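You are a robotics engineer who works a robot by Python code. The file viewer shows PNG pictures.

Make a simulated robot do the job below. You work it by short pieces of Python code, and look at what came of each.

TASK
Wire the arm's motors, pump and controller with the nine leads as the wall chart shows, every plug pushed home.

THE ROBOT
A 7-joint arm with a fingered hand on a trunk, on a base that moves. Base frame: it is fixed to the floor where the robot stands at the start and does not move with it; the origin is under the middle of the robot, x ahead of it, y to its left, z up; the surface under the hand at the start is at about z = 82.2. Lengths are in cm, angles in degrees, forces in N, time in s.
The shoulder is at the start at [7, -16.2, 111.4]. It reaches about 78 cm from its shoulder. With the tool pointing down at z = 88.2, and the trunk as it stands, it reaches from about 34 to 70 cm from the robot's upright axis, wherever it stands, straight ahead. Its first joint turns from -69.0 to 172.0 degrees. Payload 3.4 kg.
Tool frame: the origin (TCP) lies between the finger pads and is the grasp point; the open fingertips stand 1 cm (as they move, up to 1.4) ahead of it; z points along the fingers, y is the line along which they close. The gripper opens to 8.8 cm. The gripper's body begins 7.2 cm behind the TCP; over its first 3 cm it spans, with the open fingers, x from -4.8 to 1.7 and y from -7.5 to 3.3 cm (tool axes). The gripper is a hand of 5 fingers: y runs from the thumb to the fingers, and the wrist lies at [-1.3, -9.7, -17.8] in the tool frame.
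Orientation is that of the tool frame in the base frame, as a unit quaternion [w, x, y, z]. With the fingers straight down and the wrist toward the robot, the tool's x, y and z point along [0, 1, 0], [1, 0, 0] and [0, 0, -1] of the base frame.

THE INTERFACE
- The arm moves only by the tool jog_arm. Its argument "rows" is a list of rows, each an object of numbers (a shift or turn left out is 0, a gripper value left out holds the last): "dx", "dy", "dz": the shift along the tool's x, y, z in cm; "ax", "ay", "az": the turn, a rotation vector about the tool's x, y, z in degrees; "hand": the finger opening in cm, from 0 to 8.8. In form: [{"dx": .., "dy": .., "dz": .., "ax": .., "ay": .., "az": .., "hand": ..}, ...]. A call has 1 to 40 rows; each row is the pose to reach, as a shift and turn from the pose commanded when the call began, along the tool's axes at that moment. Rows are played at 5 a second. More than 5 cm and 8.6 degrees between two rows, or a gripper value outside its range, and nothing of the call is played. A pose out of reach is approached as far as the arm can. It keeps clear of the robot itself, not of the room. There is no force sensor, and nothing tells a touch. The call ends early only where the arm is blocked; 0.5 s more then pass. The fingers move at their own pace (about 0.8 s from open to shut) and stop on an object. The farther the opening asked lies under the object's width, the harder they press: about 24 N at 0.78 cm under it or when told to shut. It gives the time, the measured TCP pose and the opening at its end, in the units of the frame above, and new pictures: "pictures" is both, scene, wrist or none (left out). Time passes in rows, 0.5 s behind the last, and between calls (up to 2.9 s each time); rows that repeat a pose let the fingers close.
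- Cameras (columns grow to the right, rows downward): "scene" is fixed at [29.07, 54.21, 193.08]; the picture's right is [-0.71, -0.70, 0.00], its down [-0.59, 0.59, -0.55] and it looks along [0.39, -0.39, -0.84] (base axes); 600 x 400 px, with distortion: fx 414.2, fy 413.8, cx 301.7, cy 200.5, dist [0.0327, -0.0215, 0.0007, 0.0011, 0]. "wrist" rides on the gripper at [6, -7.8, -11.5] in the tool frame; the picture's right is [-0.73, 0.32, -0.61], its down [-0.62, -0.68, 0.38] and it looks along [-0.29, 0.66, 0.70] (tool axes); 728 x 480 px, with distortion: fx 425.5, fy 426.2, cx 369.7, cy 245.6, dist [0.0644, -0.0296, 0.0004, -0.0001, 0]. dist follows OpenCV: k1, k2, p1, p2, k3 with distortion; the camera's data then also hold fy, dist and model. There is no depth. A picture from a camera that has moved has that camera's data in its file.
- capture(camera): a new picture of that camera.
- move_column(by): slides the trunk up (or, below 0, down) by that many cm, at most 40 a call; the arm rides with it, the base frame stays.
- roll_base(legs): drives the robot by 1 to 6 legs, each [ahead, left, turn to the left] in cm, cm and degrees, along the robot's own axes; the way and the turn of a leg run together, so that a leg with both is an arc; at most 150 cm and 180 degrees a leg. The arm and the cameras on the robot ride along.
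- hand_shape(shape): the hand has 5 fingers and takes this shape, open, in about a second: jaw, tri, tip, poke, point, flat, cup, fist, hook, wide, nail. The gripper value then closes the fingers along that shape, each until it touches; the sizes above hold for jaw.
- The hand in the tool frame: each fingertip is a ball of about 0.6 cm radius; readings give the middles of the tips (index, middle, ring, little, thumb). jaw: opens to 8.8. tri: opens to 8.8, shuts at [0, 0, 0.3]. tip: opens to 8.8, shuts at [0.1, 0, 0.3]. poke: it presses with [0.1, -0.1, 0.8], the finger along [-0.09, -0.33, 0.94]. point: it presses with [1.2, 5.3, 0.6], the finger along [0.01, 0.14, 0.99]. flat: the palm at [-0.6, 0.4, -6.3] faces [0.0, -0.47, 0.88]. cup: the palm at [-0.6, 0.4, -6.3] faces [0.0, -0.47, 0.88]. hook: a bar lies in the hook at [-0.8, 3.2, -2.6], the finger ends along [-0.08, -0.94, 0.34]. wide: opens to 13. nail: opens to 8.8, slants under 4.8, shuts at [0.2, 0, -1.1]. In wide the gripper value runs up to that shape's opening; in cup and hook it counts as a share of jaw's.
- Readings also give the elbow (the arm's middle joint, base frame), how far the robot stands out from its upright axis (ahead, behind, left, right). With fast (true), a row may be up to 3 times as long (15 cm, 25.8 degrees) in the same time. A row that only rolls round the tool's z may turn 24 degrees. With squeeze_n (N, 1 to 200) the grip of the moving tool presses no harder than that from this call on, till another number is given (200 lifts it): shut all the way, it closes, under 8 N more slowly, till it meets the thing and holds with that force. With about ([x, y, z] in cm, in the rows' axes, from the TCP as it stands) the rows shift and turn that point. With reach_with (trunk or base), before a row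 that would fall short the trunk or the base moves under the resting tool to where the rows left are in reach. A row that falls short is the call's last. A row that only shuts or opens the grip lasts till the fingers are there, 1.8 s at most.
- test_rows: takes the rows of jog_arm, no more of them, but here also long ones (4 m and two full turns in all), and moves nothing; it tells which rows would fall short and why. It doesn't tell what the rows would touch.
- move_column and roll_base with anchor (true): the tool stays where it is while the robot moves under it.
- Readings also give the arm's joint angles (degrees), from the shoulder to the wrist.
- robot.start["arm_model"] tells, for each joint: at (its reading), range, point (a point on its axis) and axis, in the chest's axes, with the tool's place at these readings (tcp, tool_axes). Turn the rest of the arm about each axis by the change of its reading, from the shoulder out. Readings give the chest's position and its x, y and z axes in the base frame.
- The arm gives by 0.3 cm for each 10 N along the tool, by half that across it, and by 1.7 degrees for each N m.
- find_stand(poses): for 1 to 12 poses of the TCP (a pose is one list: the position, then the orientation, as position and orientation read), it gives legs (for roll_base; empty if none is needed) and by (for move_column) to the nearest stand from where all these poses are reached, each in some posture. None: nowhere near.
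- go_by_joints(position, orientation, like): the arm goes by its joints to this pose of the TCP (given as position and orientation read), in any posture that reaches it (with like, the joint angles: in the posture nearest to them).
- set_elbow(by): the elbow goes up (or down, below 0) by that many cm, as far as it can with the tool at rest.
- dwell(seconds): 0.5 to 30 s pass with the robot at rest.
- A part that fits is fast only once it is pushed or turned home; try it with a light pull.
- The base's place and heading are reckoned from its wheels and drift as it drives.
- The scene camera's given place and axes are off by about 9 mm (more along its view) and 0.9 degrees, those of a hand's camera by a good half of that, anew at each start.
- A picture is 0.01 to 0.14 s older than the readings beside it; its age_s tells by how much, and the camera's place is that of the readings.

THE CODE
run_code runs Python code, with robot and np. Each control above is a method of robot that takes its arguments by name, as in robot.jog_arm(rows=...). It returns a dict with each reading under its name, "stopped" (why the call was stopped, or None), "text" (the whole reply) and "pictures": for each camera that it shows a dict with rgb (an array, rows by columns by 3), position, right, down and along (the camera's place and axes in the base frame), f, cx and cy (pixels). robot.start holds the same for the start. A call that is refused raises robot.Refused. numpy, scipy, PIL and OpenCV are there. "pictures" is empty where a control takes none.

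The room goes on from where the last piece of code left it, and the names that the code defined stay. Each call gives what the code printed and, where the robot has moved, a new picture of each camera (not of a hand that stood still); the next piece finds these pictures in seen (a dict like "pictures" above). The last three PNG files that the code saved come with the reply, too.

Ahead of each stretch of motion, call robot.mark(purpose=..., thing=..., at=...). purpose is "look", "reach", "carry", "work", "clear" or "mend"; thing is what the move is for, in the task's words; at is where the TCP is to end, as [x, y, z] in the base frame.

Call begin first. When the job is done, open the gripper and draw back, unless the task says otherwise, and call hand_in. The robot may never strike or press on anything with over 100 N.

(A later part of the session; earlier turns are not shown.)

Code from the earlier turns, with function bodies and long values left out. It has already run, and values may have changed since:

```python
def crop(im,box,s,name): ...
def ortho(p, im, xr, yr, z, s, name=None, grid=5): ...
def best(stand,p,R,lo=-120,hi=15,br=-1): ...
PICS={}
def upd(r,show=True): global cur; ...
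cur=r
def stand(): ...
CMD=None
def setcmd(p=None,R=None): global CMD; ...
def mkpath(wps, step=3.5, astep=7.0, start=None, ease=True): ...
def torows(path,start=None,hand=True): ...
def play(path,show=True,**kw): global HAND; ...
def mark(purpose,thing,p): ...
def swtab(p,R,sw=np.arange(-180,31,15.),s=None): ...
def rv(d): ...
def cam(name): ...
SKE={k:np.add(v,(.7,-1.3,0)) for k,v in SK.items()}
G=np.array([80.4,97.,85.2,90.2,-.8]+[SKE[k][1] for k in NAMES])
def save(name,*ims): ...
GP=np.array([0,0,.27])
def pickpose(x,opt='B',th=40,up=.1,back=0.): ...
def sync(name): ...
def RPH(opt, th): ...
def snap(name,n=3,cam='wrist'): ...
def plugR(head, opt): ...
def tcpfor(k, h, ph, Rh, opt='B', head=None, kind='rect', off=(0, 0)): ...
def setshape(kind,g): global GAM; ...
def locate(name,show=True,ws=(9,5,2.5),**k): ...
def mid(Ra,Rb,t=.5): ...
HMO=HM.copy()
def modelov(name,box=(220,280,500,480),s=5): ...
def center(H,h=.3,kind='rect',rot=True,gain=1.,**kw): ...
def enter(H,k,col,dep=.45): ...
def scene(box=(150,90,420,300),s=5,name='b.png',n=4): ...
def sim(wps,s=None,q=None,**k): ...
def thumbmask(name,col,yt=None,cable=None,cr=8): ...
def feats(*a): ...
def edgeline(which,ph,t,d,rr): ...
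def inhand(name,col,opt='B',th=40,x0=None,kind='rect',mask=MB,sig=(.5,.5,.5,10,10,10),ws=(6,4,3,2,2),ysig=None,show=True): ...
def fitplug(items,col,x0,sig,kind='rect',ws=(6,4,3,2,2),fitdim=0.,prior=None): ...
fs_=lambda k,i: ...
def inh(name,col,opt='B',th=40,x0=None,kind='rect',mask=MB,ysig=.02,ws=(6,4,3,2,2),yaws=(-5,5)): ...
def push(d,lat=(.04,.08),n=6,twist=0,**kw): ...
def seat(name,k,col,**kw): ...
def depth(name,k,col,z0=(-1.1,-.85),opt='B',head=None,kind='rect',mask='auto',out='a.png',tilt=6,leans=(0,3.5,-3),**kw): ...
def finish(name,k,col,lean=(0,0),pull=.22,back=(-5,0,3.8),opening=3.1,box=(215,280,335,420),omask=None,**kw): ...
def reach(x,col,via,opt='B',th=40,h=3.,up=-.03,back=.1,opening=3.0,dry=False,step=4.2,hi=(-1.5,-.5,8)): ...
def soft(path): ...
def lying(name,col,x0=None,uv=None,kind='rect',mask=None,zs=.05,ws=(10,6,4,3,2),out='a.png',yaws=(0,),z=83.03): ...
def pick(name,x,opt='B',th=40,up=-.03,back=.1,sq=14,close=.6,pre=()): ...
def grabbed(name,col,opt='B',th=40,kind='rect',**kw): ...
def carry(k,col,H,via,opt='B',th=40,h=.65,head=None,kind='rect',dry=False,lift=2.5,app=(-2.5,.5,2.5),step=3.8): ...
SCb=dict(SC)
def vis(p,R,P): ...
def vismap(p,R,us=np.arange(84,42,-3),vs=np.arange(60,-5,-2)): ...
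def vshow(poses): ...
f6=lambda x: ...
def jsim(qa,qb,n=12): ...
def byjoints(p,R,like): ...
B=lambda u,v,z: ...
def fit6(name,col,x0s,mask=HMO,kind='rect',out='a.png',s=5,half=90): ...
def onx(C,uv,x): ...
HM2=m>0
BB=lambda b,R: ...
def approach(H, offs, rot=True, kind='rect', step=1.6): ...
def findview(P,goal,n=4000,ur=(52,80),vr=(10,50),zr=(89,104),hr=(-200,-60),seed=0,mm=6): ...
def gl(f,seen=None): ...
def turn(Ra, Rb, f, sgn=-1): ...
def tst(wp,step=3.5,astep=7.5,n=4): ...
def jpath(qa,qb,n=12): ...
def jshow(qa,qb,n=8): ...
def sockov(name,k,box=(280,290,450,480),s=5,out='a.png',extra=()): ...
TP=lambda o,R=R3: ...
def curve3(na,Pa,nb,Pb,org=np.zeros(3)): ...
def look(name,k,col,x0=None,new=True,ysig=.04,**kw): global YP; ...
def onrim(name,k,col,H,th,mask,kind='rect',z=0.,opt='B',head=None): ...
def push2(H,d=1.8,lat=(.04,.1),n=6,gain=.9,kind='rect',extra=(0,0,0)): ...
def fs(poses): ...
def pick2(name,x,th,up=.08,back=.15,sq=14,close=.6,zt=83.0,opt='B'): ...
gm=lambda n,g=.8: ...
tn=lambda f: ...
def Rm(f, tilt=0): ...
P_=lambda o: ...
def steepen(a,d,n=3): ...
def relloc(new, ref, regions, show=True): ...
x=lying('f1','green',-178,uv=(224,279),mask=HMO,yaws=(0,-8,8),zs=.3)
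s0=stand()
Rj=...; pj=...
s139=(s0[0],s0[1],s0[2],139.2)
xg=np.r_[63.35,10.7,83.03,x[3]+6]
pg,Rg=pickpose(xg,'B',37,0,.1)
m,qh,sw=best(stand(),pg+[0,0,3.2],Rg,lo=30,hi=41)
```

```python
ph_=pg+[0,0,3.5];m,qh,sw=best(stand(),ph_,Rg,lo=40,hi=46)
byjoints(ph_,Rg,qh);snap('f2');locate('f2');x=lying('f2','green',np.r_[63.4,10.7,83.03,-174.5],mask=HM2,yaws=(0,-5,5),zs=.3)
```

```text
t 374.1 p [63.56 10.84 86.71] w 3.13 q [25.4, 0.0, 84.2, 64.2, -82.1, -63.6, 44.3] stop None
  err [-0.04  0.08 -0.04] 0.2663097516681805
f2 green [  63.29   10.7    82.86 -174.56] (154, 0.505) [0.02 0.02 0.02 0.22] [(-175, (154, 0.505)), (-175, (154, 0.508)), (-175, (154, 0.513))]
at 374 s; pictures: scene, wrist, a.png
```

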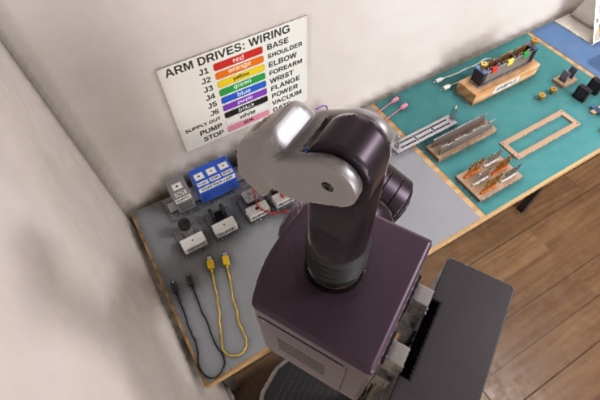

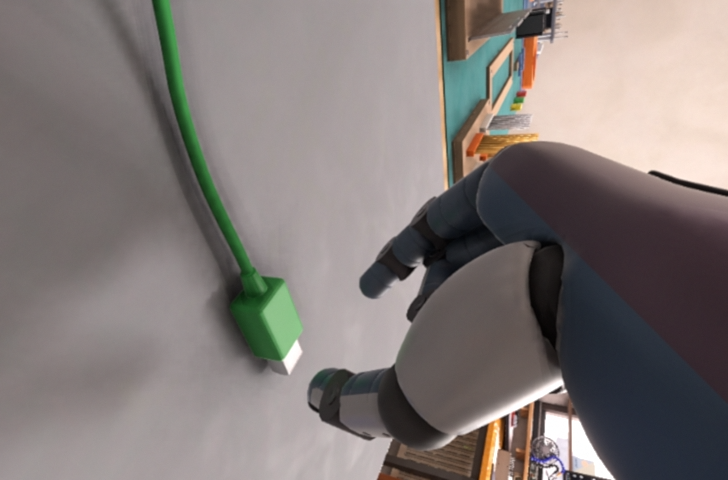

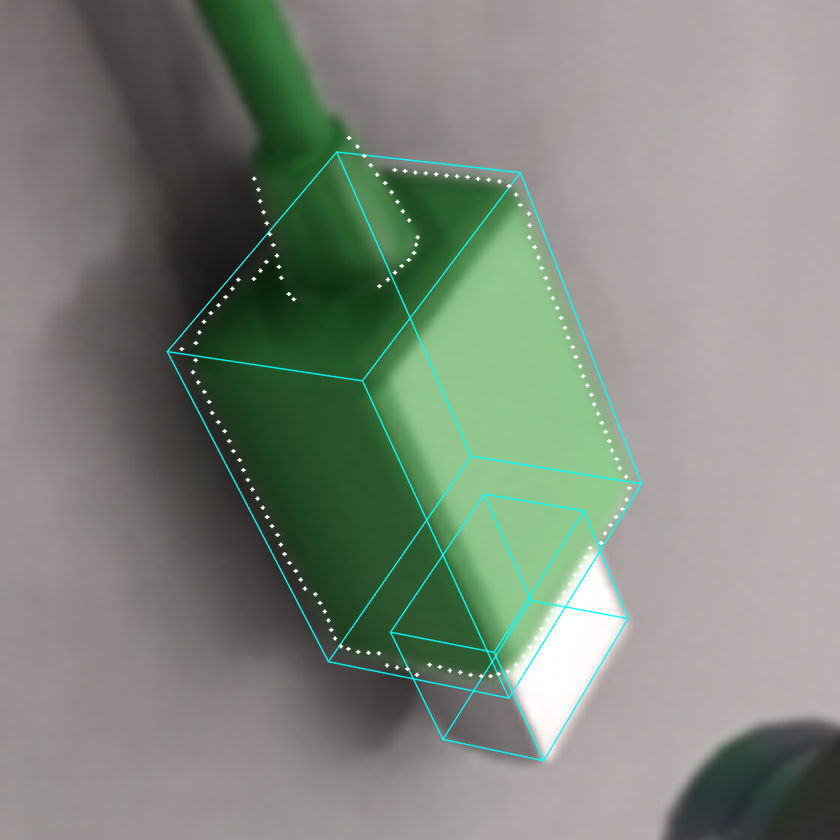

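```python
TH=40;x[3]=-172.5
ok=pick2('f2',x,TH,up=0,back=.1);YP=0;H=grabbed('f2g','green',th=TH);print(cur['joint angles'])
ps,Rs=tcpfor('J4',.6,H[1],RPH('B',TH)@rv([0,H[0][4],0]));print(ps)
p,R=CMD;hv=ps+[-5.5,0.3,3.3]
wp=[(p+[.3,0,2.5],mid(R,Rs,.1)),((66,12.5,92),mid(R,Rs,.38)),((72,16,99.5),mid(R,Rs,.68)),((81,17,102.5),mid(R,Rs,.92)),((87,15.5,100.5),Rs),(hv,Rs)]
tst(wp,4,7.5,3)
```

```text
t 375.4 p [63.55 10.82 83.15] w 3.14 q [24.8, 9.5, 82.4, 40.5, -87.1, -67.4, 61.5] stop None
  err [-0.11 -0.   -0.01] [-0.15 -0.22 -0.08]
t 376.2 p [63.58 10.79 83.16] w 1.27 q [24.9, 9.5, 82.4, 40.5, -87.1, -67.4, 61.5] stop None
  tips [0.0, 1.26, 0.35] [0.12, -1.33, 0.19]
  shift [-0.08 -0.04  0.  ]
f2g inhand [-0.02  0.01 -0.04 -2.67 -0.29 -1.55] (105, 0.236) starts [(-1.2, 104, 0.262), (-1.5, 105, 0.236), (-1.4, 104, 0.248)]
[24.9, 9.5, 82.4, 40.5, -87.1, -67.4, 61.5]
[95.87 14.37 94.5 ]
sim: 16 rows worst 0.0 0.0 min margin 7.2 max step 11.0 end [ 16.   6.  52.  72. -45. -35. 106.] 12
clear: {}
every row is in reach
  best margins [0, 1, 2, 4, 7, 15, 24, 33]
   [ 22.   5.  78.  55. -77. -68.  55.] 34
   [ 12.  -4.  68.  84. -53. -72.  49.] 19
   [  4.  -9.  60. 106. -37. -74.  56.] 12
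   [  3. -10.  54. 114. -31. -67.  70.] 12
   [  8.  -4.  52. 101. -33. -51.  88.] 12
   [ 16.   6.  52.  72. -45. -35. 106.] 12
at 376 s; pictures: scene, wrist, b.png
```

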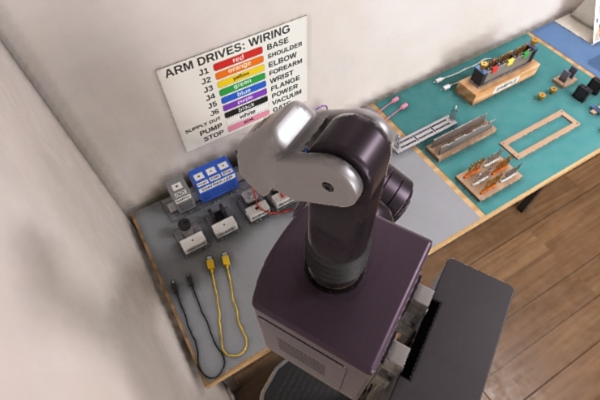

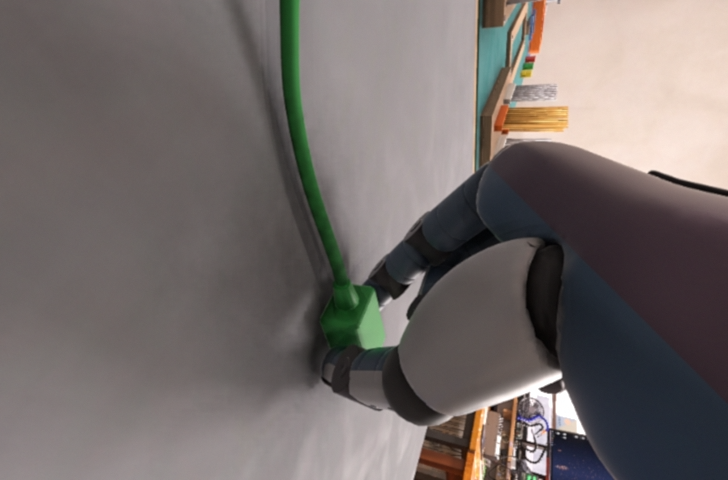

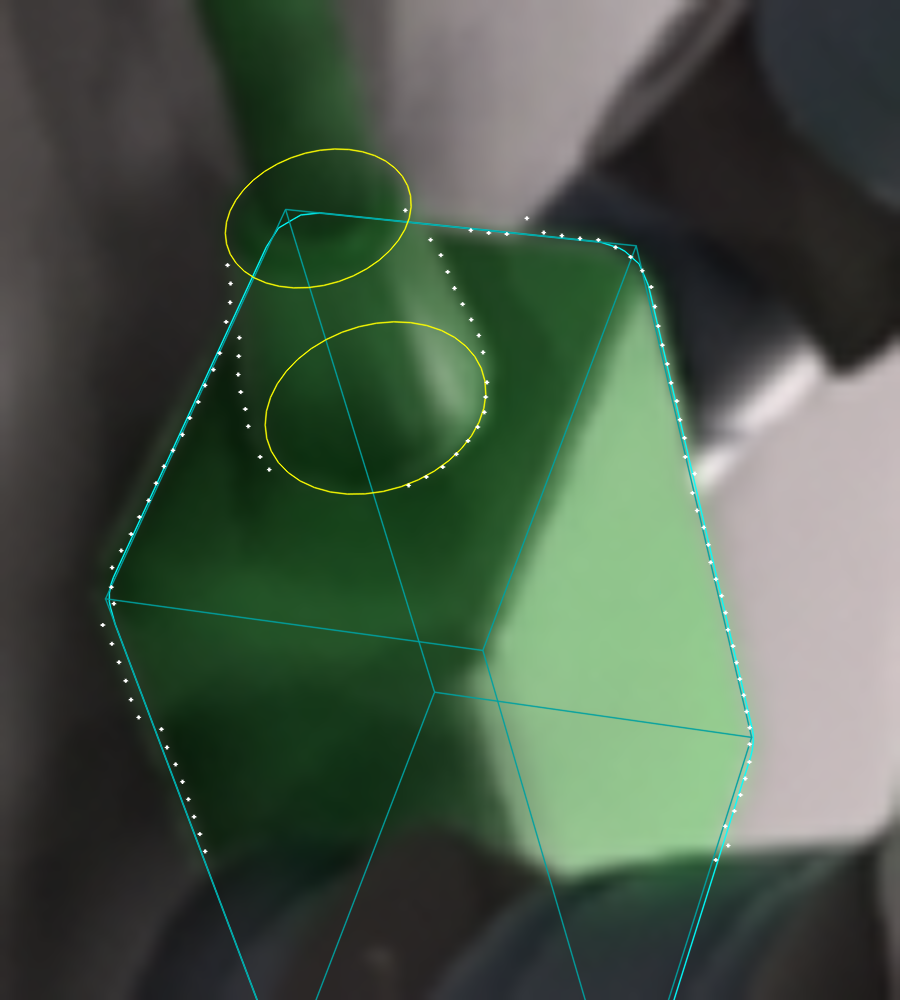

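```python
mark('carry','green lead plug to J4',ps)
play(soft(mkpath(wp,4,7.5)));snap('f3');locate('f3');print(cur['joint angles']);crop(gm('f3',.7),(290,240,420,400),7,'b.png')
```

```text
t 380.9 p [90.14 14.61 97.84] w 1.22 q [7.1, 14.8, 33.6, 73.1, -39.9, -45.2, 122.6] stop None
  err [-0.22 -0.06  0.04] [-0.37 -0.04  0.02]
  f3 118 med 0.14 [ 0.05 -0.06 -0.07  0.01 -0.13  0.02] +- [0.01 0.01 0.02]
[7.1, 14.8, 33.6, 73.1, -39.9, -45.2, 122.6]
at 381 s; pictures: scene, wrist, b.png
```

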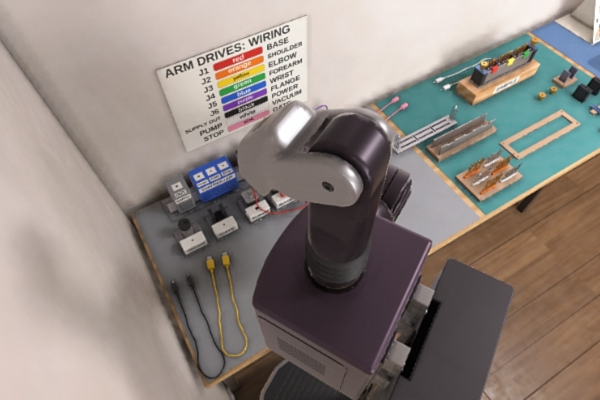

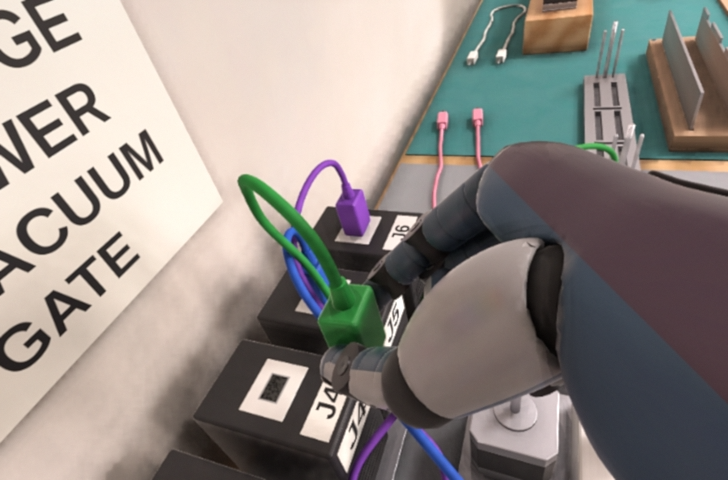

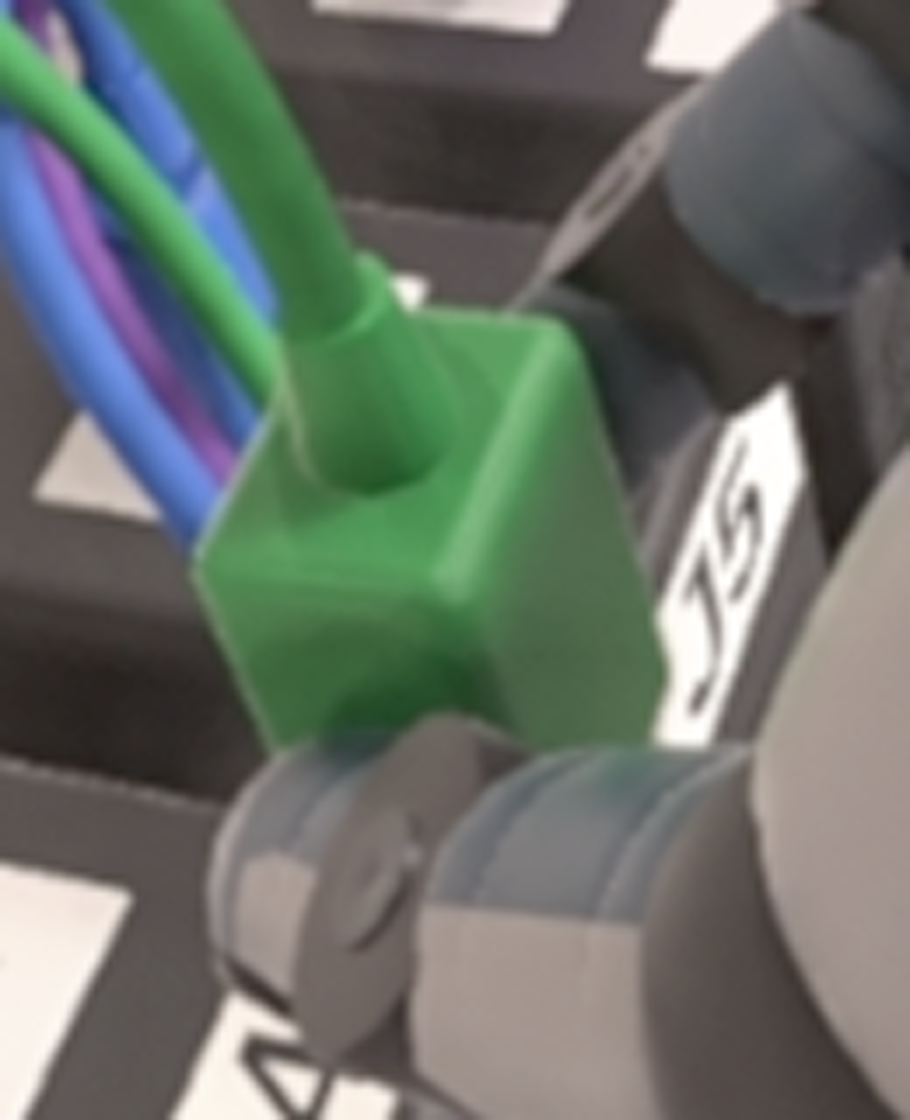

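```python
CB=[(290,245),(310,268),(326,292)]
H=look('f3','J4','green',H[0]+[0,0,0,0,-6,0],th=TH,g=1.,new=False,cable=CB,cr=6)
H2=H[:4]+(H[4]*[.6,1,.6],)
approach(H2,[(-2,0,1.7),(0,0,.5)],rot=True);snap('f4');locate('f4');crop(gm('f4',.7),(290,240,420,400),7,'b.png')
H=look('f4','J4','green',H[0],th=TH,g=1.,new=False);print(cur['joint angles'])
```

```text
f3 inhand [-0.13 -0.05 -0.04 -0.06 -3.26 -1.18] (127, 0.317) starts [(-1.3, 127, 0.324), (-1.3, 127, 0.323), (-1.2, 127, 0.317)]
  tip-socket [-5.82  0.24  3.98] tilt [0.87 2.82 0.13]
  yt 346 tcp-cmd [-0.2  -0.15 -0.04] fingers [-5.64 -1.06  6.36] [-5.69  1.43  6.37] chest [0.0006, -0.0019]
t 382.6 p [95.98 14.4  94.46] w 1.05 q [23.4, 21.8, 30.3, 37.4, -65.2, -31.5, 151.0] stop None
  err [-0.09 -0.05  0.14] [-0.07 -0.18  0.22]
  f4 17 med 0.12 [ 0.1   0.02  0.03  0.01 -0.05 -0.04] +- [0.01 0.01 0.03]
f4 inhand [-0.11 -0.01 -0.09 -2.77 -1.31  1.2 ] (128, 0.307) starts [(1.1, 129, 0.318), (1.1, 129, 0.319), (1.2, 128, 0.307)]
  tip-socket [0.31 0.03 0.76] tilt [-1.78 -2.    2.83]
  yt 345 tcp-cmd [-0.03  0.01  0.24] fingers [ 0.31 -1.18  3.13] [0.18 1.38 3.17] chest [0.001, -0.0019]
[23.4, 21.8, 30.3, 37.4, -65.2, -31.5, 151.0]
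at 383 s; pictures: scene, wrist, b.png, a.png
```

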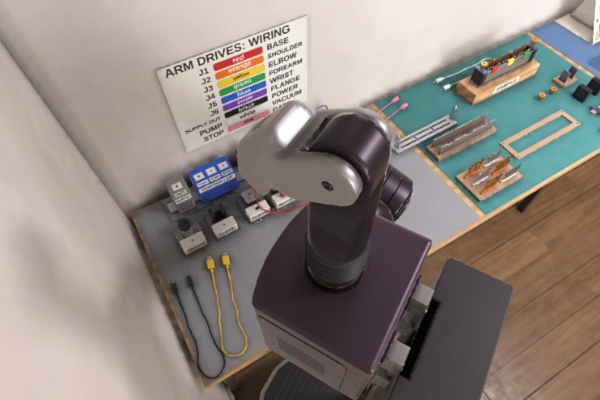

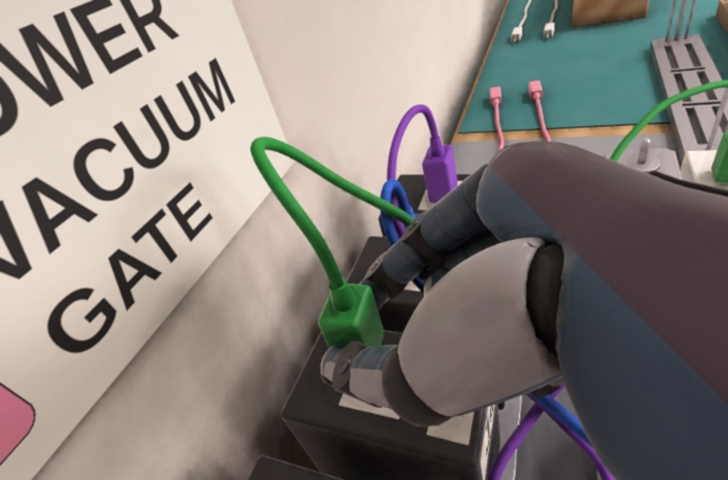

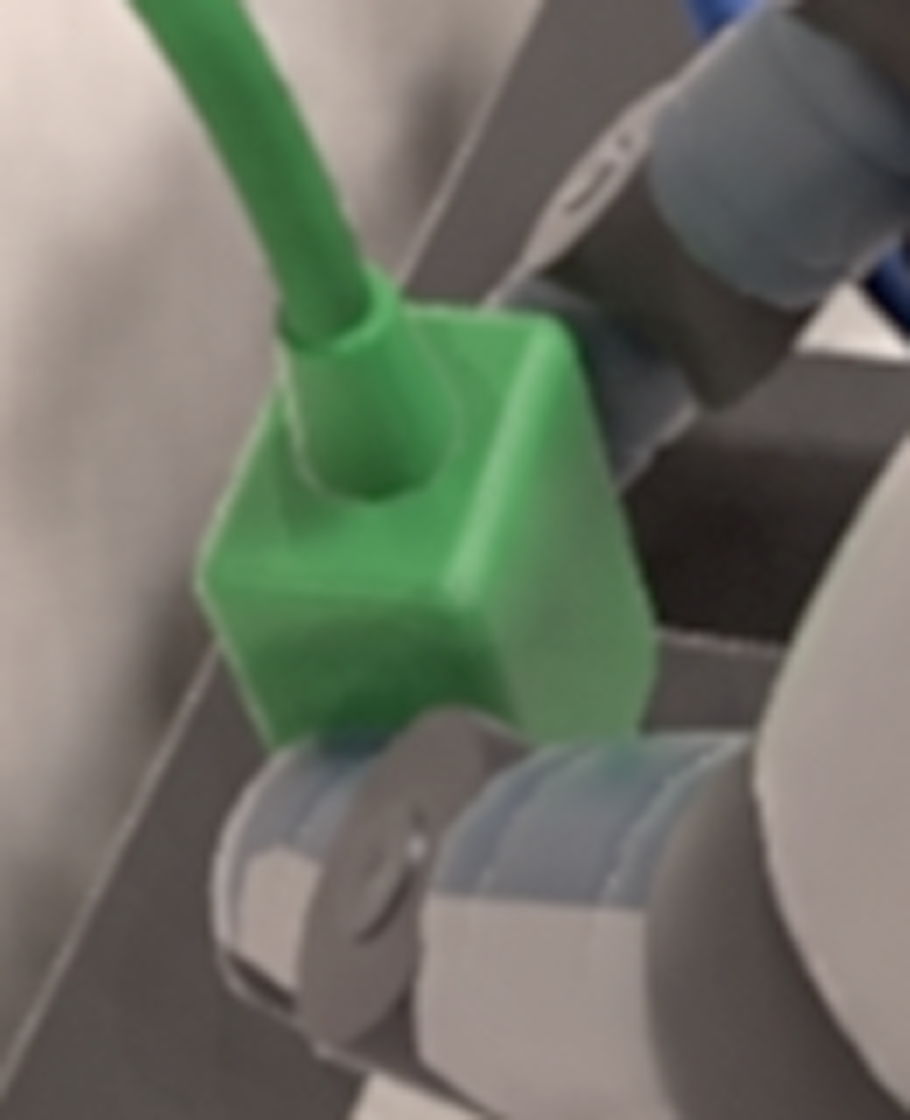

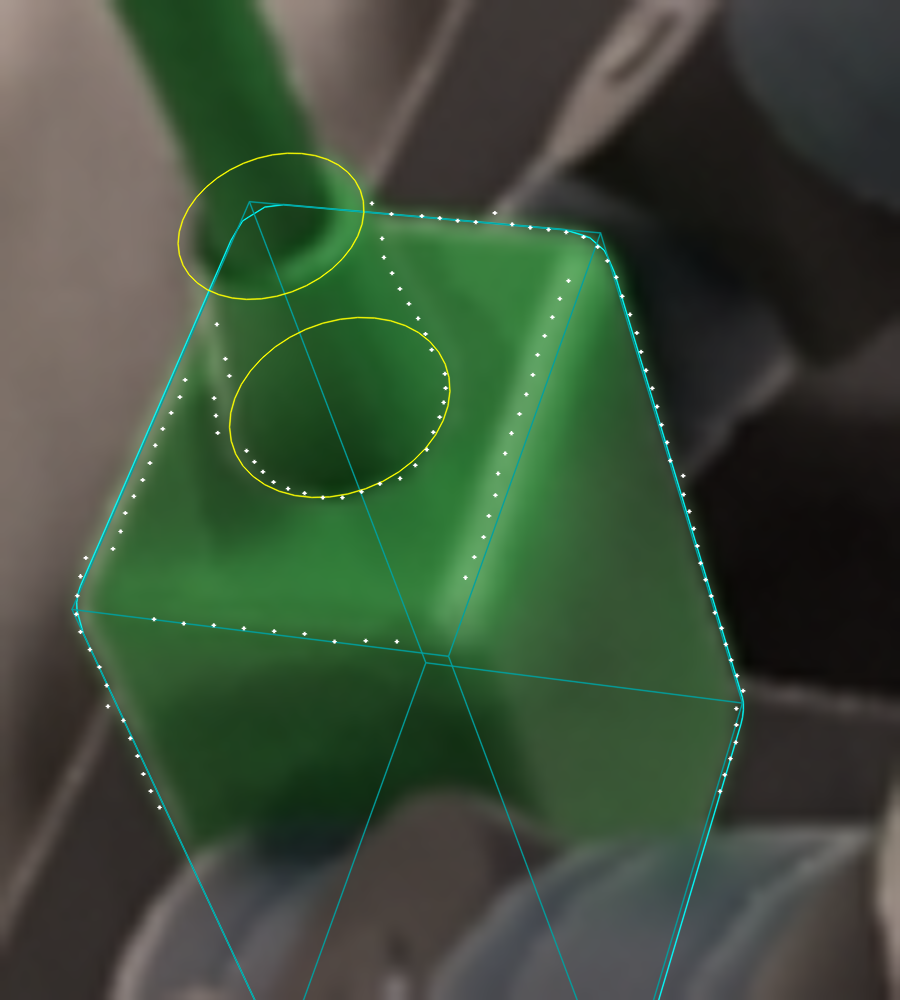

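```python
H2=H[:4]+(H[4]*.8,)
center(H2,.38,rot=True,gain=1.,n=2)
H=look('f5','J4','green',H[0],th=TH,g=1.);FREE=PICS['f5']['fit'][0]-CMD[0]
if np.abs(H[3][:2]).max()<.2 and np.abs(H[4]).max()<2.6:
    enter(H,'J4','green',dep=.5);H=look('f6','J4','green',H[0],th=TH,g=1.);print(PICS['f6']['fit'][0]-CMD[0]-FREE)
```

```text
t 383.5 p [95.68 14.49 93.93] w 1.04 q [25.0, 21.8, 30.8, 35.1, -64.9, -33.4, 150.7] stop None
  err [-0.16  0.13 -0.01] [-0.49 -0.27  0.1 ]
  f5 25 med 0.11 [ 0.09 -0.02  0.09  0.06 -0.07  0.03] +- [0.01 0.01 0.02]
f5 inhand [-0.13 -0.02 -0.09 -2.39 -0.81  1.57] (133, 0.236) starts [(1.6, 133, 0.241), (1.6, 133, 0.236), (1.6, 132, 0.246)]
  tip-socket [0.01 0.01 0.22] tilt [-1.16 -0.96  0.13]
  yt 345 tcp-cmd [-0.04  0.05  0.05] fingers [ 0.01 -1.24  2.53] [-0.02  1.32  2.62] chest [0.0009, -0.0019]
t 384.8 p [95.8  14.42 93.27] w 1.05 q [27.1, 23.4, 28.8, 28.7, -68.8, -32.1, 157.2] stop None
  err [-0.02  0.06  0.04] [-0.41 -0.01  0.15]
  f6 30 med 0.17 [ 0.02 -0.02  0.    0.1  -0.08 -0.01] +- [0.01 0.01 0.02]
f6 inhand [-0.24 -0.05 -0.11 -0.5  -1.92 -1.  ] (132, 0.24) starts [(-1.0, 132, 0.24), (-1.0, 132, 0.244), (-1.0, 132, 0.246)]
  tip-socket [-0.01  0.01 -0.36] tilt [ 1.57  0.21 -1.71]
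  yt 344 tcp-cmd [-0.02 -0.1   0.07] fingers [-0.11 -1.23  1.83] [0.06 1.18 1.9 ] chest [0.0004, -0.0013]
[ 0.02 -0.15  0.02]
at 385 s; pictures: scene, wrist, a.png
```

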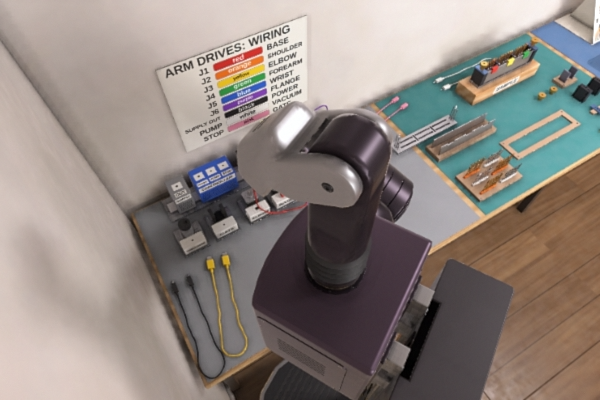

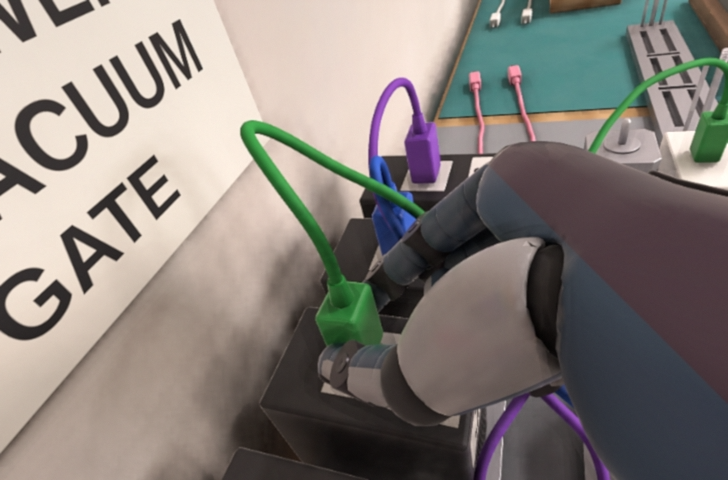

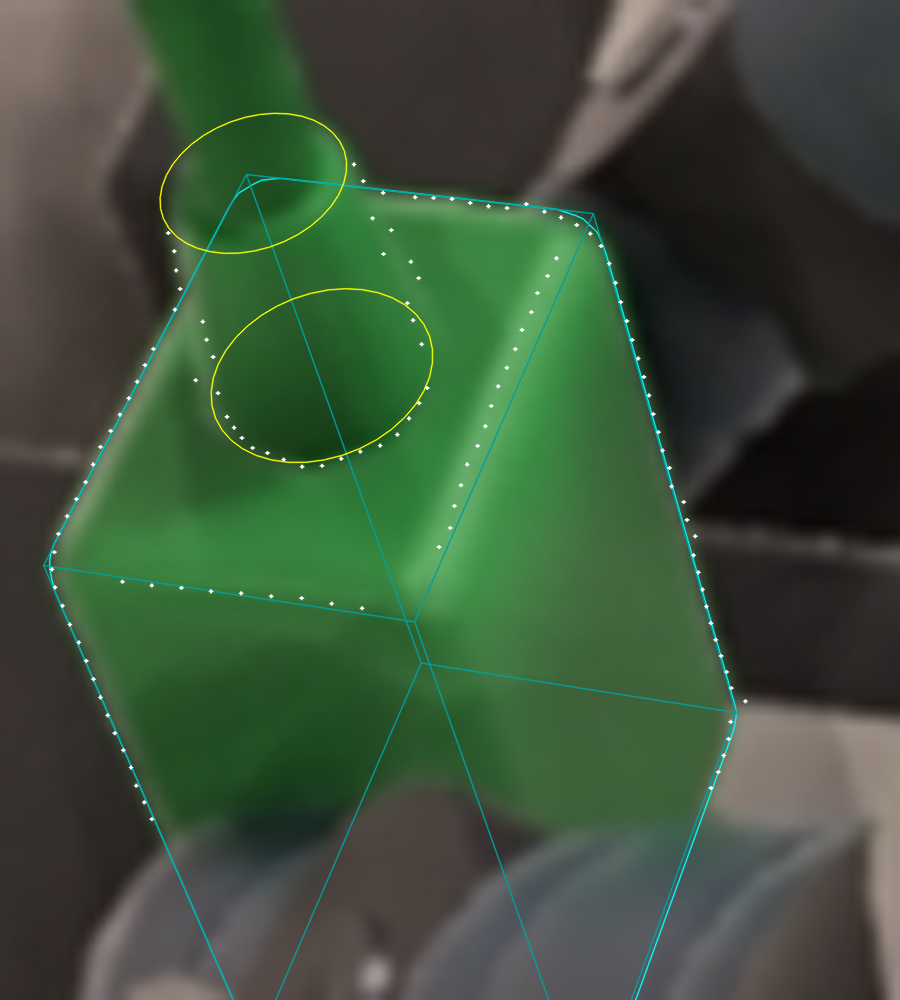

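```python
p,R=CMD;wp=[(p+[.06,.15,-1.55],R)]
sim(wp,step=.3);t=robot.test_rows(rows=torows(mkpath(wp,.3,5),hand=False))['text'];print(t[:300]);swtab(*wp[0],sw=np.arange(-30,31,15.))
```

```text
sim: 6 rows worst 0.59 0.35 min margin 1.2 max step 19.0 end [ 33.  25.  36.  16. -90. -28. 171.] 3
clear: {'motors': (2.4, 'lit', 5), 'drives': (-0.3, 'ring', 5)}
would fall short: row 5, 6 (row 5: joint 7 at its end (1 is at the shoulder); short by 0.4 cm and 0.0 degrees; the last pose is in reach with the trunk moved by -10.0 cm; with reach_with the robot looks for a place from which the rows are in reach)
fingertips at the last pose, as now bent (base fram
out of reach
at 385 s; pictures: scene, wrist
```

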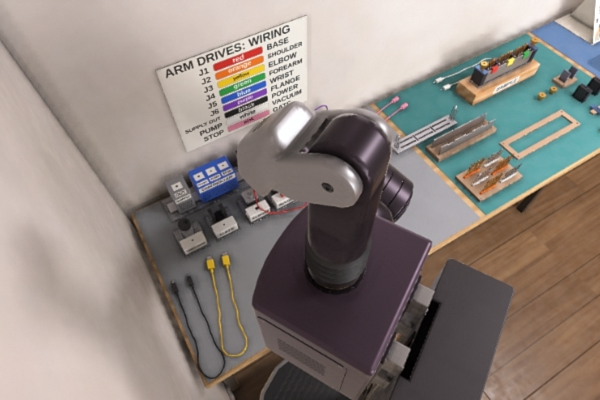

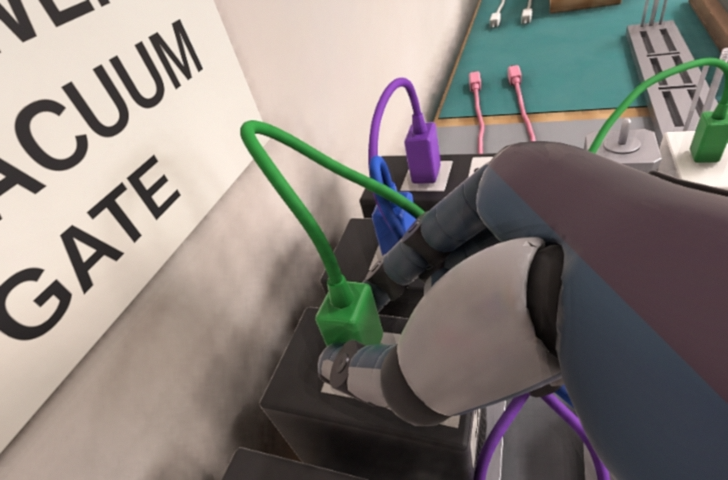

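```python
push2(H,.25,lat=(.15,.45),n=2,gain=.5)
p,R=CMD;r=upd(robot.move_column(by=-1.3),True);setcmd(p-[0,0,1.3],R)
seat('f7','J4','green',z0=(-1.1,-.85,-.6),g=1.)
```

```text
t 385.7 p [95.88 14.44 93.14] w 0.86 q [28.0, 24.0, 27.0, 26.2, -71.5, -31.8, 161.0] stop None
  err [ 0.03 -0.06  0.16] [-0.15 -0.32 -0.34]
t 386.5 p [95.8  14.38 92.45] w 0.87 q [27.5, 24.2, 26.3, 27.6, -69.4, -32.4, 159.5] stop None
  f7 28 med 0.23 [-0.03 -0.07 -0.05  0.11 -0.06 -0.  ] +- [0.02 0.02 0.03]
  load [ 0.04 -0.23  0.77] fingers [-0.06 -1.07  1.11] [0.11 1.21 1.17] chest [-0.0025, 0.0005]
f7 J4 seated [ 0.    0.01 -1.03 -0.46  0.21 -1.52] (132, 0.368) [(-1.05, 130, 0.372), (-1.06, 130, 0.367), (-1.04, 130, 0.365), (-1.05, 130, 0.371), (-1.06, 130, 0.365), (-1.04, 130, 0.365), (-0.62, 75, 0.399), (-0.69, 75, 0.458), (-1.03, 132, 0.368)]
at 387 s; pictures: scene, wrist, a.png
```

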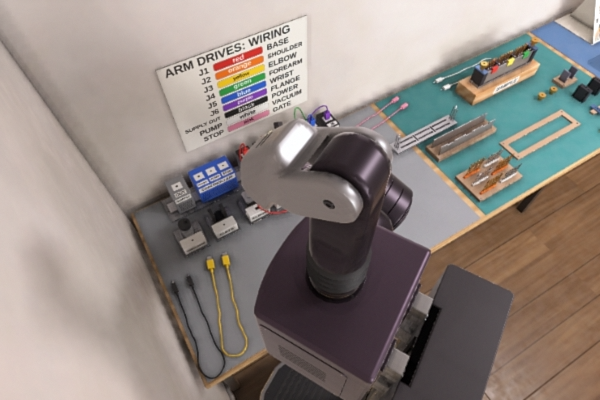

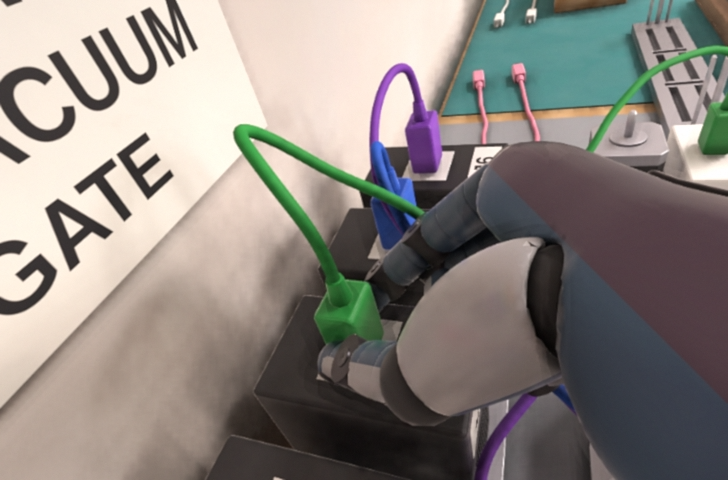

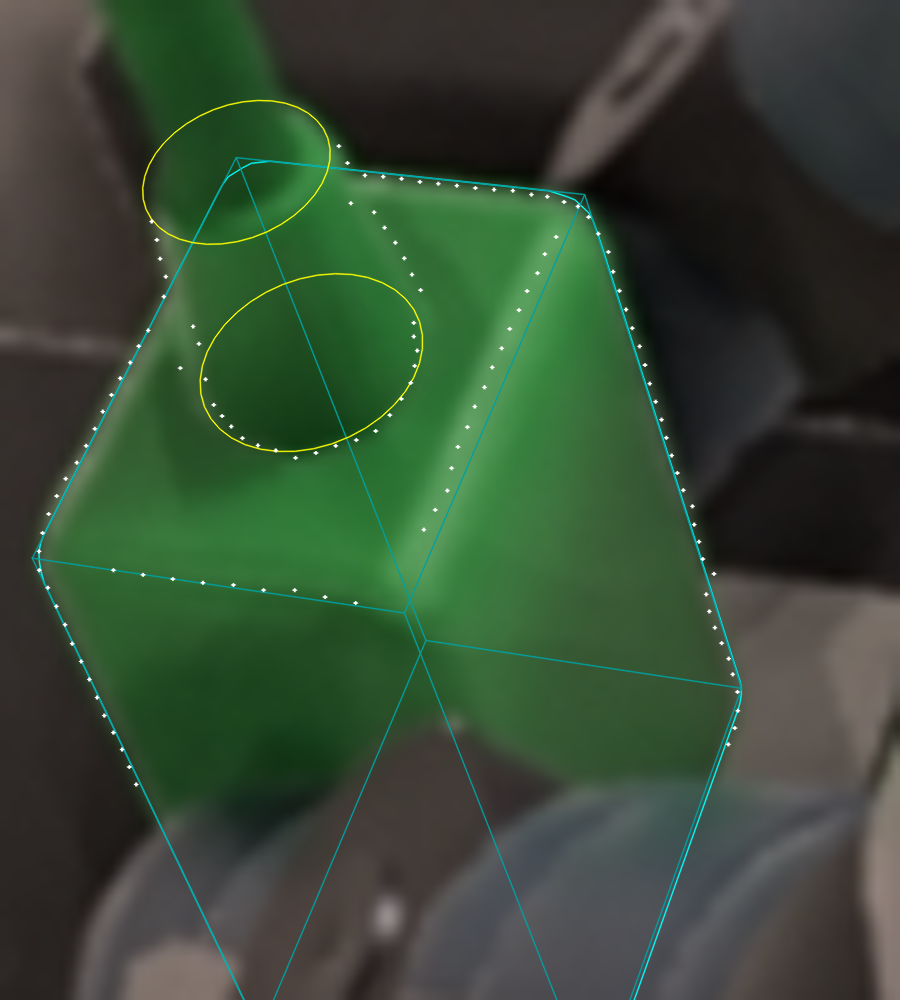

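```python
finish('f7','J4','green',lean=(0,.08),pull=.35,g=1.,back=(-5,0.3,4.2))
```

```text
t 387.6 p [95.84 14.29 92.73] w 0.71 q [24.4, 22.1, 29.7, 36.1, -63.0, -33.9, 149.6] stop None
  err [-0.05 -0.06 -0.22] [-0.09  0.1  -0.28]
  pull [-0.   -0.11 -0.27]
t 389.6 p [90.91 14.89 97.07] w 3.44 q [9.8, 13.4, 35.5, 72.3, -43.1, -45.0, 123.4] stop None
  err [ 0.02  0.24 -0.08] [-0.19  0.09 -0.33]
  f7z 38 med 0.09 [ 0.01 -0.01  0.01  0.04 -0.03 -0.01] +- [0.02 0.01 0.03]
  load [ 0.06  0.07 -0.07] fingers [-5.03 -1.74  5.72] [-4.94  2.63  5.74] chest [0.0007, -0.0018]
f7z J4 seated [ 0.    0.01 -1.   -0.93  0.19  0.2 ] (152, 0.226) [(-1.0, 152, 0.226), (-1.0, 152, 0.233), (-0.99, 152, 0.235), (-1.0, 152, 0.24)]
at 390 s; pictures: scene, wrist, a.png
```

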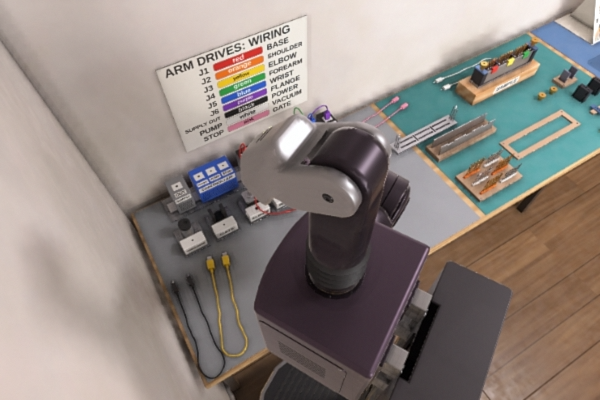

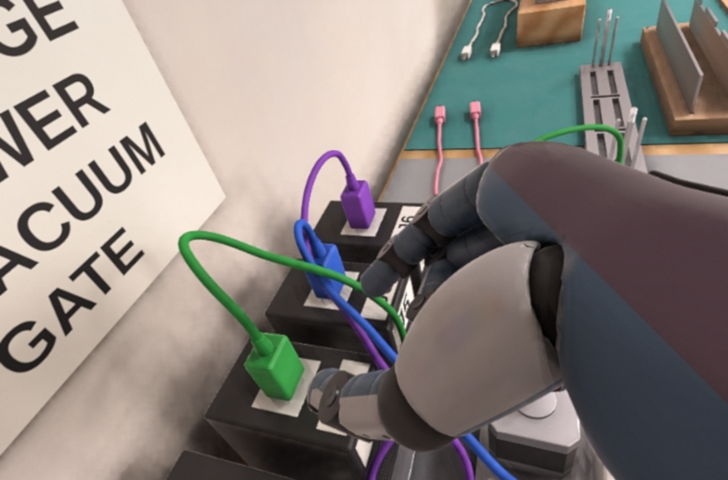

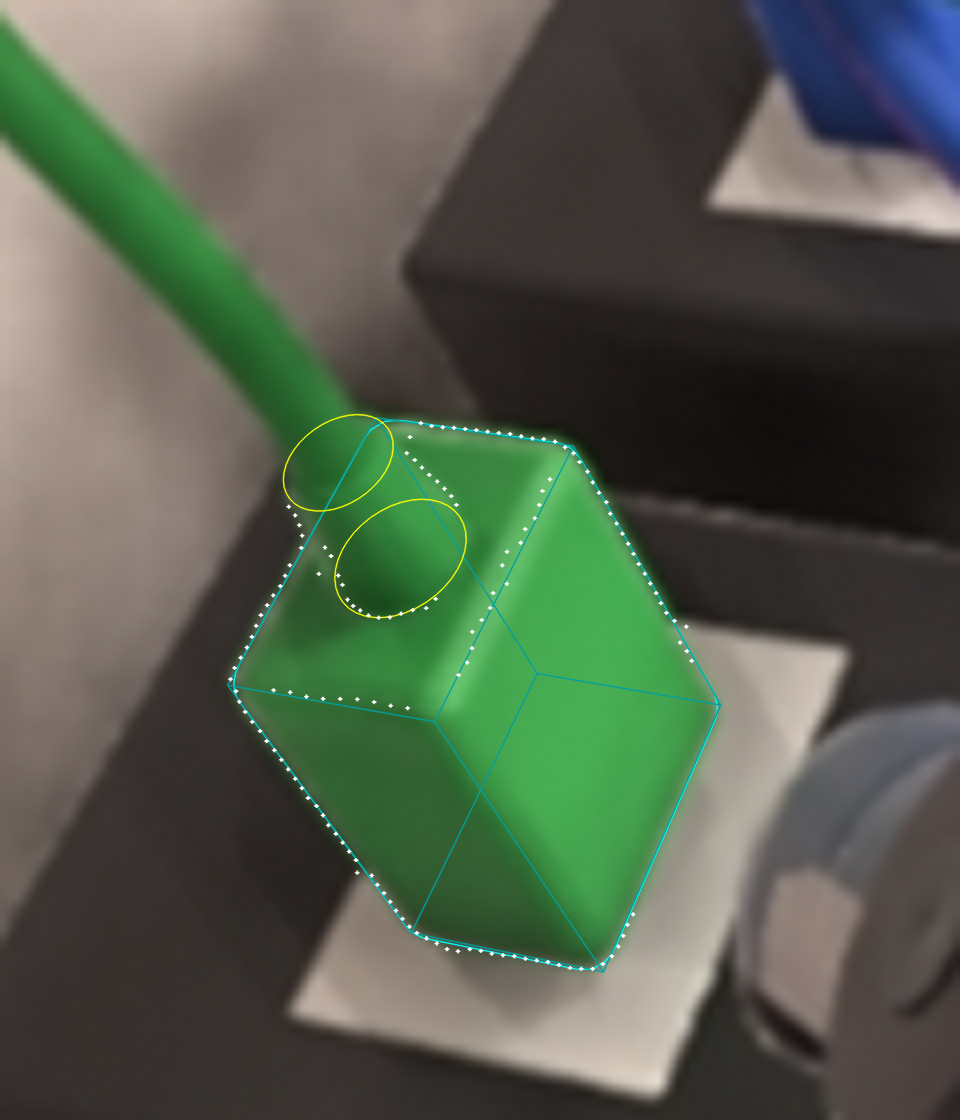

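```python
snap('f8',n=8);locate('f8')
depth('f8','J4','green',z0=(-1.1,-.9),mask=HMO,box=(215,280,335,420),s=8,leans=(0,3),g=1.,out=None)
depth('f8','J6','purple',z0=(-1.1,-.9),mask=HMO,box=(320,160,400,250),s=10,leans=(0,3),g=1.,out='b.png')
```

```text
  f8 38 med 0.09 [ 0.01 -0.01  0.01  0.04 -0.03 -0.01] +- [0.02 0.01 0.03]
f8 J4 seated [ 0.    0.01 -1.01 -0.78  0.34  0.13] (152, 0.232) [(-1.0, 152, 0.241), (-1.01, 152, 0.237), (-1.0, 152, 0.245), (-1.01, 152, 0.232)]
f8 J6 seated [ 0.    0.   -1.05 -2.43  0.41 -0.26] (175, 0.208) [(-1.05, 174, 0.21), (-1.08, 149, 0.21), (-1.05, 175, 0.208), (-1.08, 149, 0.204)]
at 390 s; pictures: b.png
```

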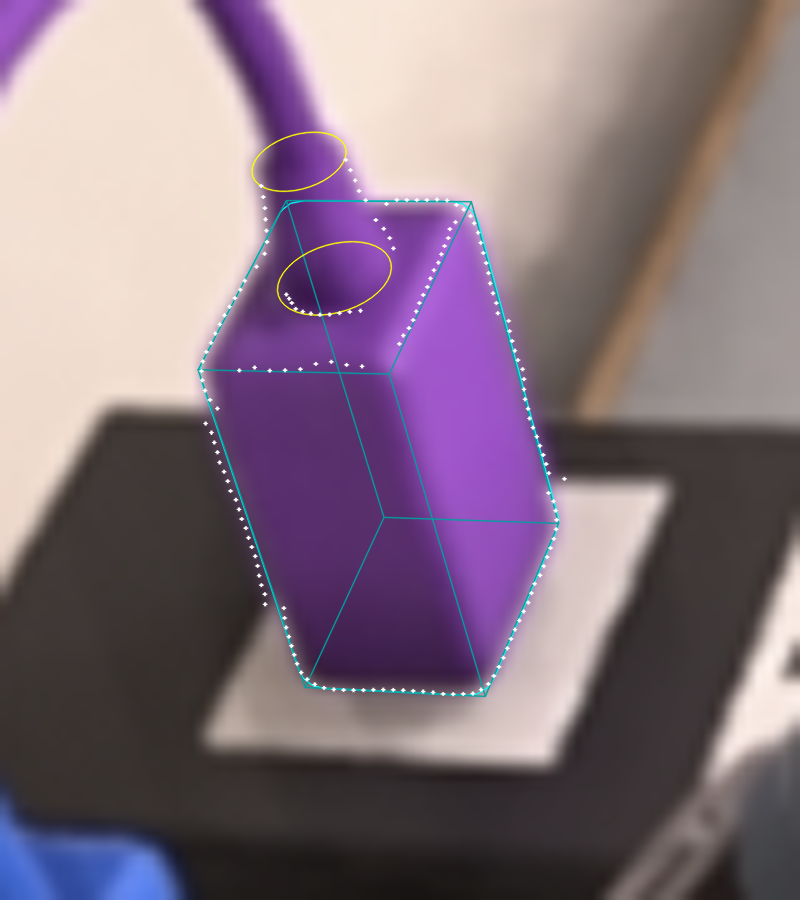

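```python
def freefit(name,k,col,mask=None):
    C=cam(name);Rw=plugR(G[4],'B');setshape('rect',0);f=lambda x:(SKE[k]+x[:3]+[0,0,1.395],rv(x[3:])@Rw)
    x,sh,qq,pts,sd=fitplug([(C,f,HMO if mask is None else mask)],col,[0,0,.05,0,0,0],[.3,.3,.3,4,4,4],'rect',ws=(4,3,2,2));v=SKE[k]+[0,0,1.4]-C['position'];v/=np.linalg.norm(v)
    print(name,k,x,qq,'ray',v.round(2));return x
for a in(('f8','J4','green'),('f7z','J4','green'),('e8z','FOREARM','green'),('d14z','J1','red'),('d14z','J2','orange'),('o2fz','J2','orange'),('c18z','J5','blue'),('c18z','J6','purple'),('f8','J6','purple'),('o1fz','SHOULDER','orange'),('b20z','WRIST','blue'),('r11z','BASE','red')): freefit(*a)
save('a.png',modelov('f8',box=(200,180,440,460),s=4))
```

```text
f8 J4 [-0.02  0.06  0.15 -0.87  0.01  0.61] (152, 0.225) ray [ 0.49 -0.4  -0.77]
f7z J4 [-0.01  0.06  0.15 -0.9  -0.06  0.74] (152, 0.248) ray [ 0.49 -0.4  -0.77]
e8z FOREARM [-0.01 -0.03 -0.04 -0.21 -0.52  0.08] (164, 0.207) ray [ 0.47 -0.42 -0.77]
d14z J1 [-0.09  0.08  0.11 -0.52 -1.48 -1.03] (145, 0.207) ray [ 0.44 -0.38 -0.81]
d14z J2 [-0.08  0.1   0.13 -0.24 -1.2   0.07] (161, 0.193) ray [ 0.38 -0.59 -0.71]
o2fz J2 [-0.05  0.05  0.02 -0.84 -1.89  0.66] (146, 0.174) ray [ 0.38 -0.35 -0.85]
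c18z J5 [ 0.13 -0.09 -0.24  0.47  0.33  0.45] (170, 0.213) ray [ 0.47 -0.39 -0.8 ]
c18z J6 [ 0.01  0.12  0.08 -2.64  0.48 -0.87] (165, 0.196) ray [ 0.4  -0.6  -0.69]
f8 J6 [ 0.01  0.12  0.08 -2.62  0.18 -0.52] (174, 0.232) ray [ 0.36 -0.73 -0.58]
o1fz SHOULDER [ 0.01 -0.07 -0.03  2.04 -0.41 -0.16] (176, 0.249) ray [ 0.5  -0.34 -0.8 ]
b20z WRIST [ 0.07  0.04 -0.06 -0.85  1.15  1.93] (160, 0.22) ray [ 0.42 -0.38 -0.83]
r11z BASE [ 0.01  0.07  0.04 -1.    0.53  3.29] (148, 0.375) ray [ 0.41 -0.36 -0.84]
at 390 s; pictures: a.png
```

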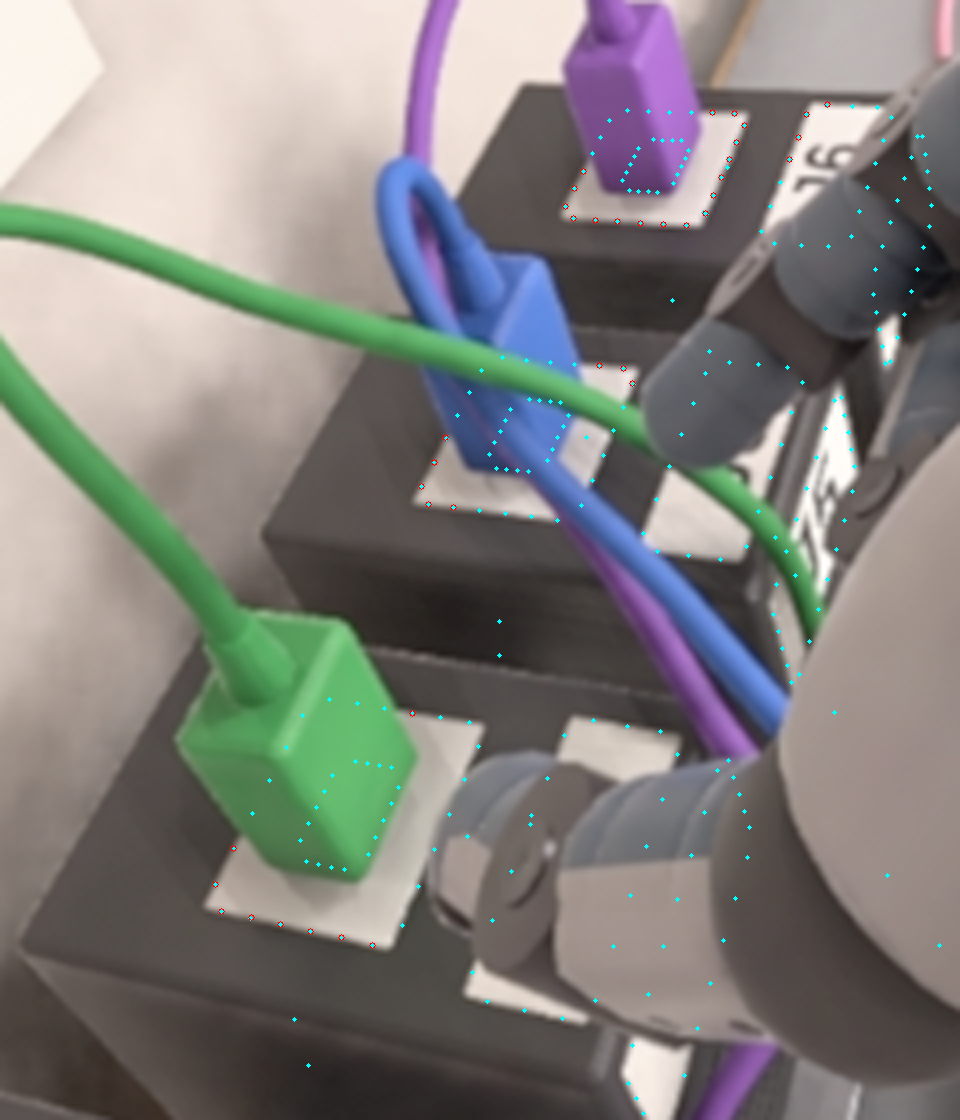

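```python
sync('f8');s0=stand();print(s0)
im=scene((185,235,255,285),14,'b.png',n=8);ortho(SCb,((im/255)**.8*255),(62,80),(48,73),83.4,35,'a.png',grid=2)
ph=GP+RPH('B',41)@np.array([.15,0,-.05])
for cz in(134,137,140):
    s=(s0[0],s0[1],s0[2],cz);row=[]
    for xx in((71.2,53,83,-14),(72.6,57.2,83,-14)): m,q,sw=best(s,*pickpose(np.array(xx),'B',41,0,.1),lo=-110,hi=15);row.append((round(float(m)),sw))
    for k in('ELBOW','J3'):
        for h in(3,-1.9):
            m,q,sw=best(s,*tcpfor(k,h,ph,RPH('B',41)),lo=-60,hi=20);row.append((k,h,round(float(m)),sw))
    print(cz,row)
```

```text
(np.float64(26.562615473999337), np.float64(44.819643675295445), 28.200000000000003, np.float64(139.76))
134 [(45, np.float64(-35.0)), (42, np.float64(-35.0)), ('ELBOW', 3, 6, np.float64(5.0)), ('ELBOW', -1.9, 12, np.float64(5.0)), ('J3', 3, 30, np.float64(10.0)), ('J3', -1.9, 35, np.float64(5.0))]
137 [(48, np.float64(-40.0)), (45, np.float64(-40.0)), ('ELBOW', 3, 10, np.float64(5.0)), ('ELBOW', -1.9, 15, np.float64(5.0)), ('J3', 3, 33, np.float64(5.0)), ('J3', -1.9, 38, np.float64(0.0))]
140 [(49, np.float64(-50.0)), (45, np.float64(-55.0)), ('ELBOW', 3, 13, np.float64(5.0)), ('ELBOW', -1.9, 10, np.float64(5.0)), ('J3', 3, 36, np.float64(0.0)), ('J3', -1.9, 28, np.float64(20.0))]
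at 390 s; pictures: b.png, a.png
```

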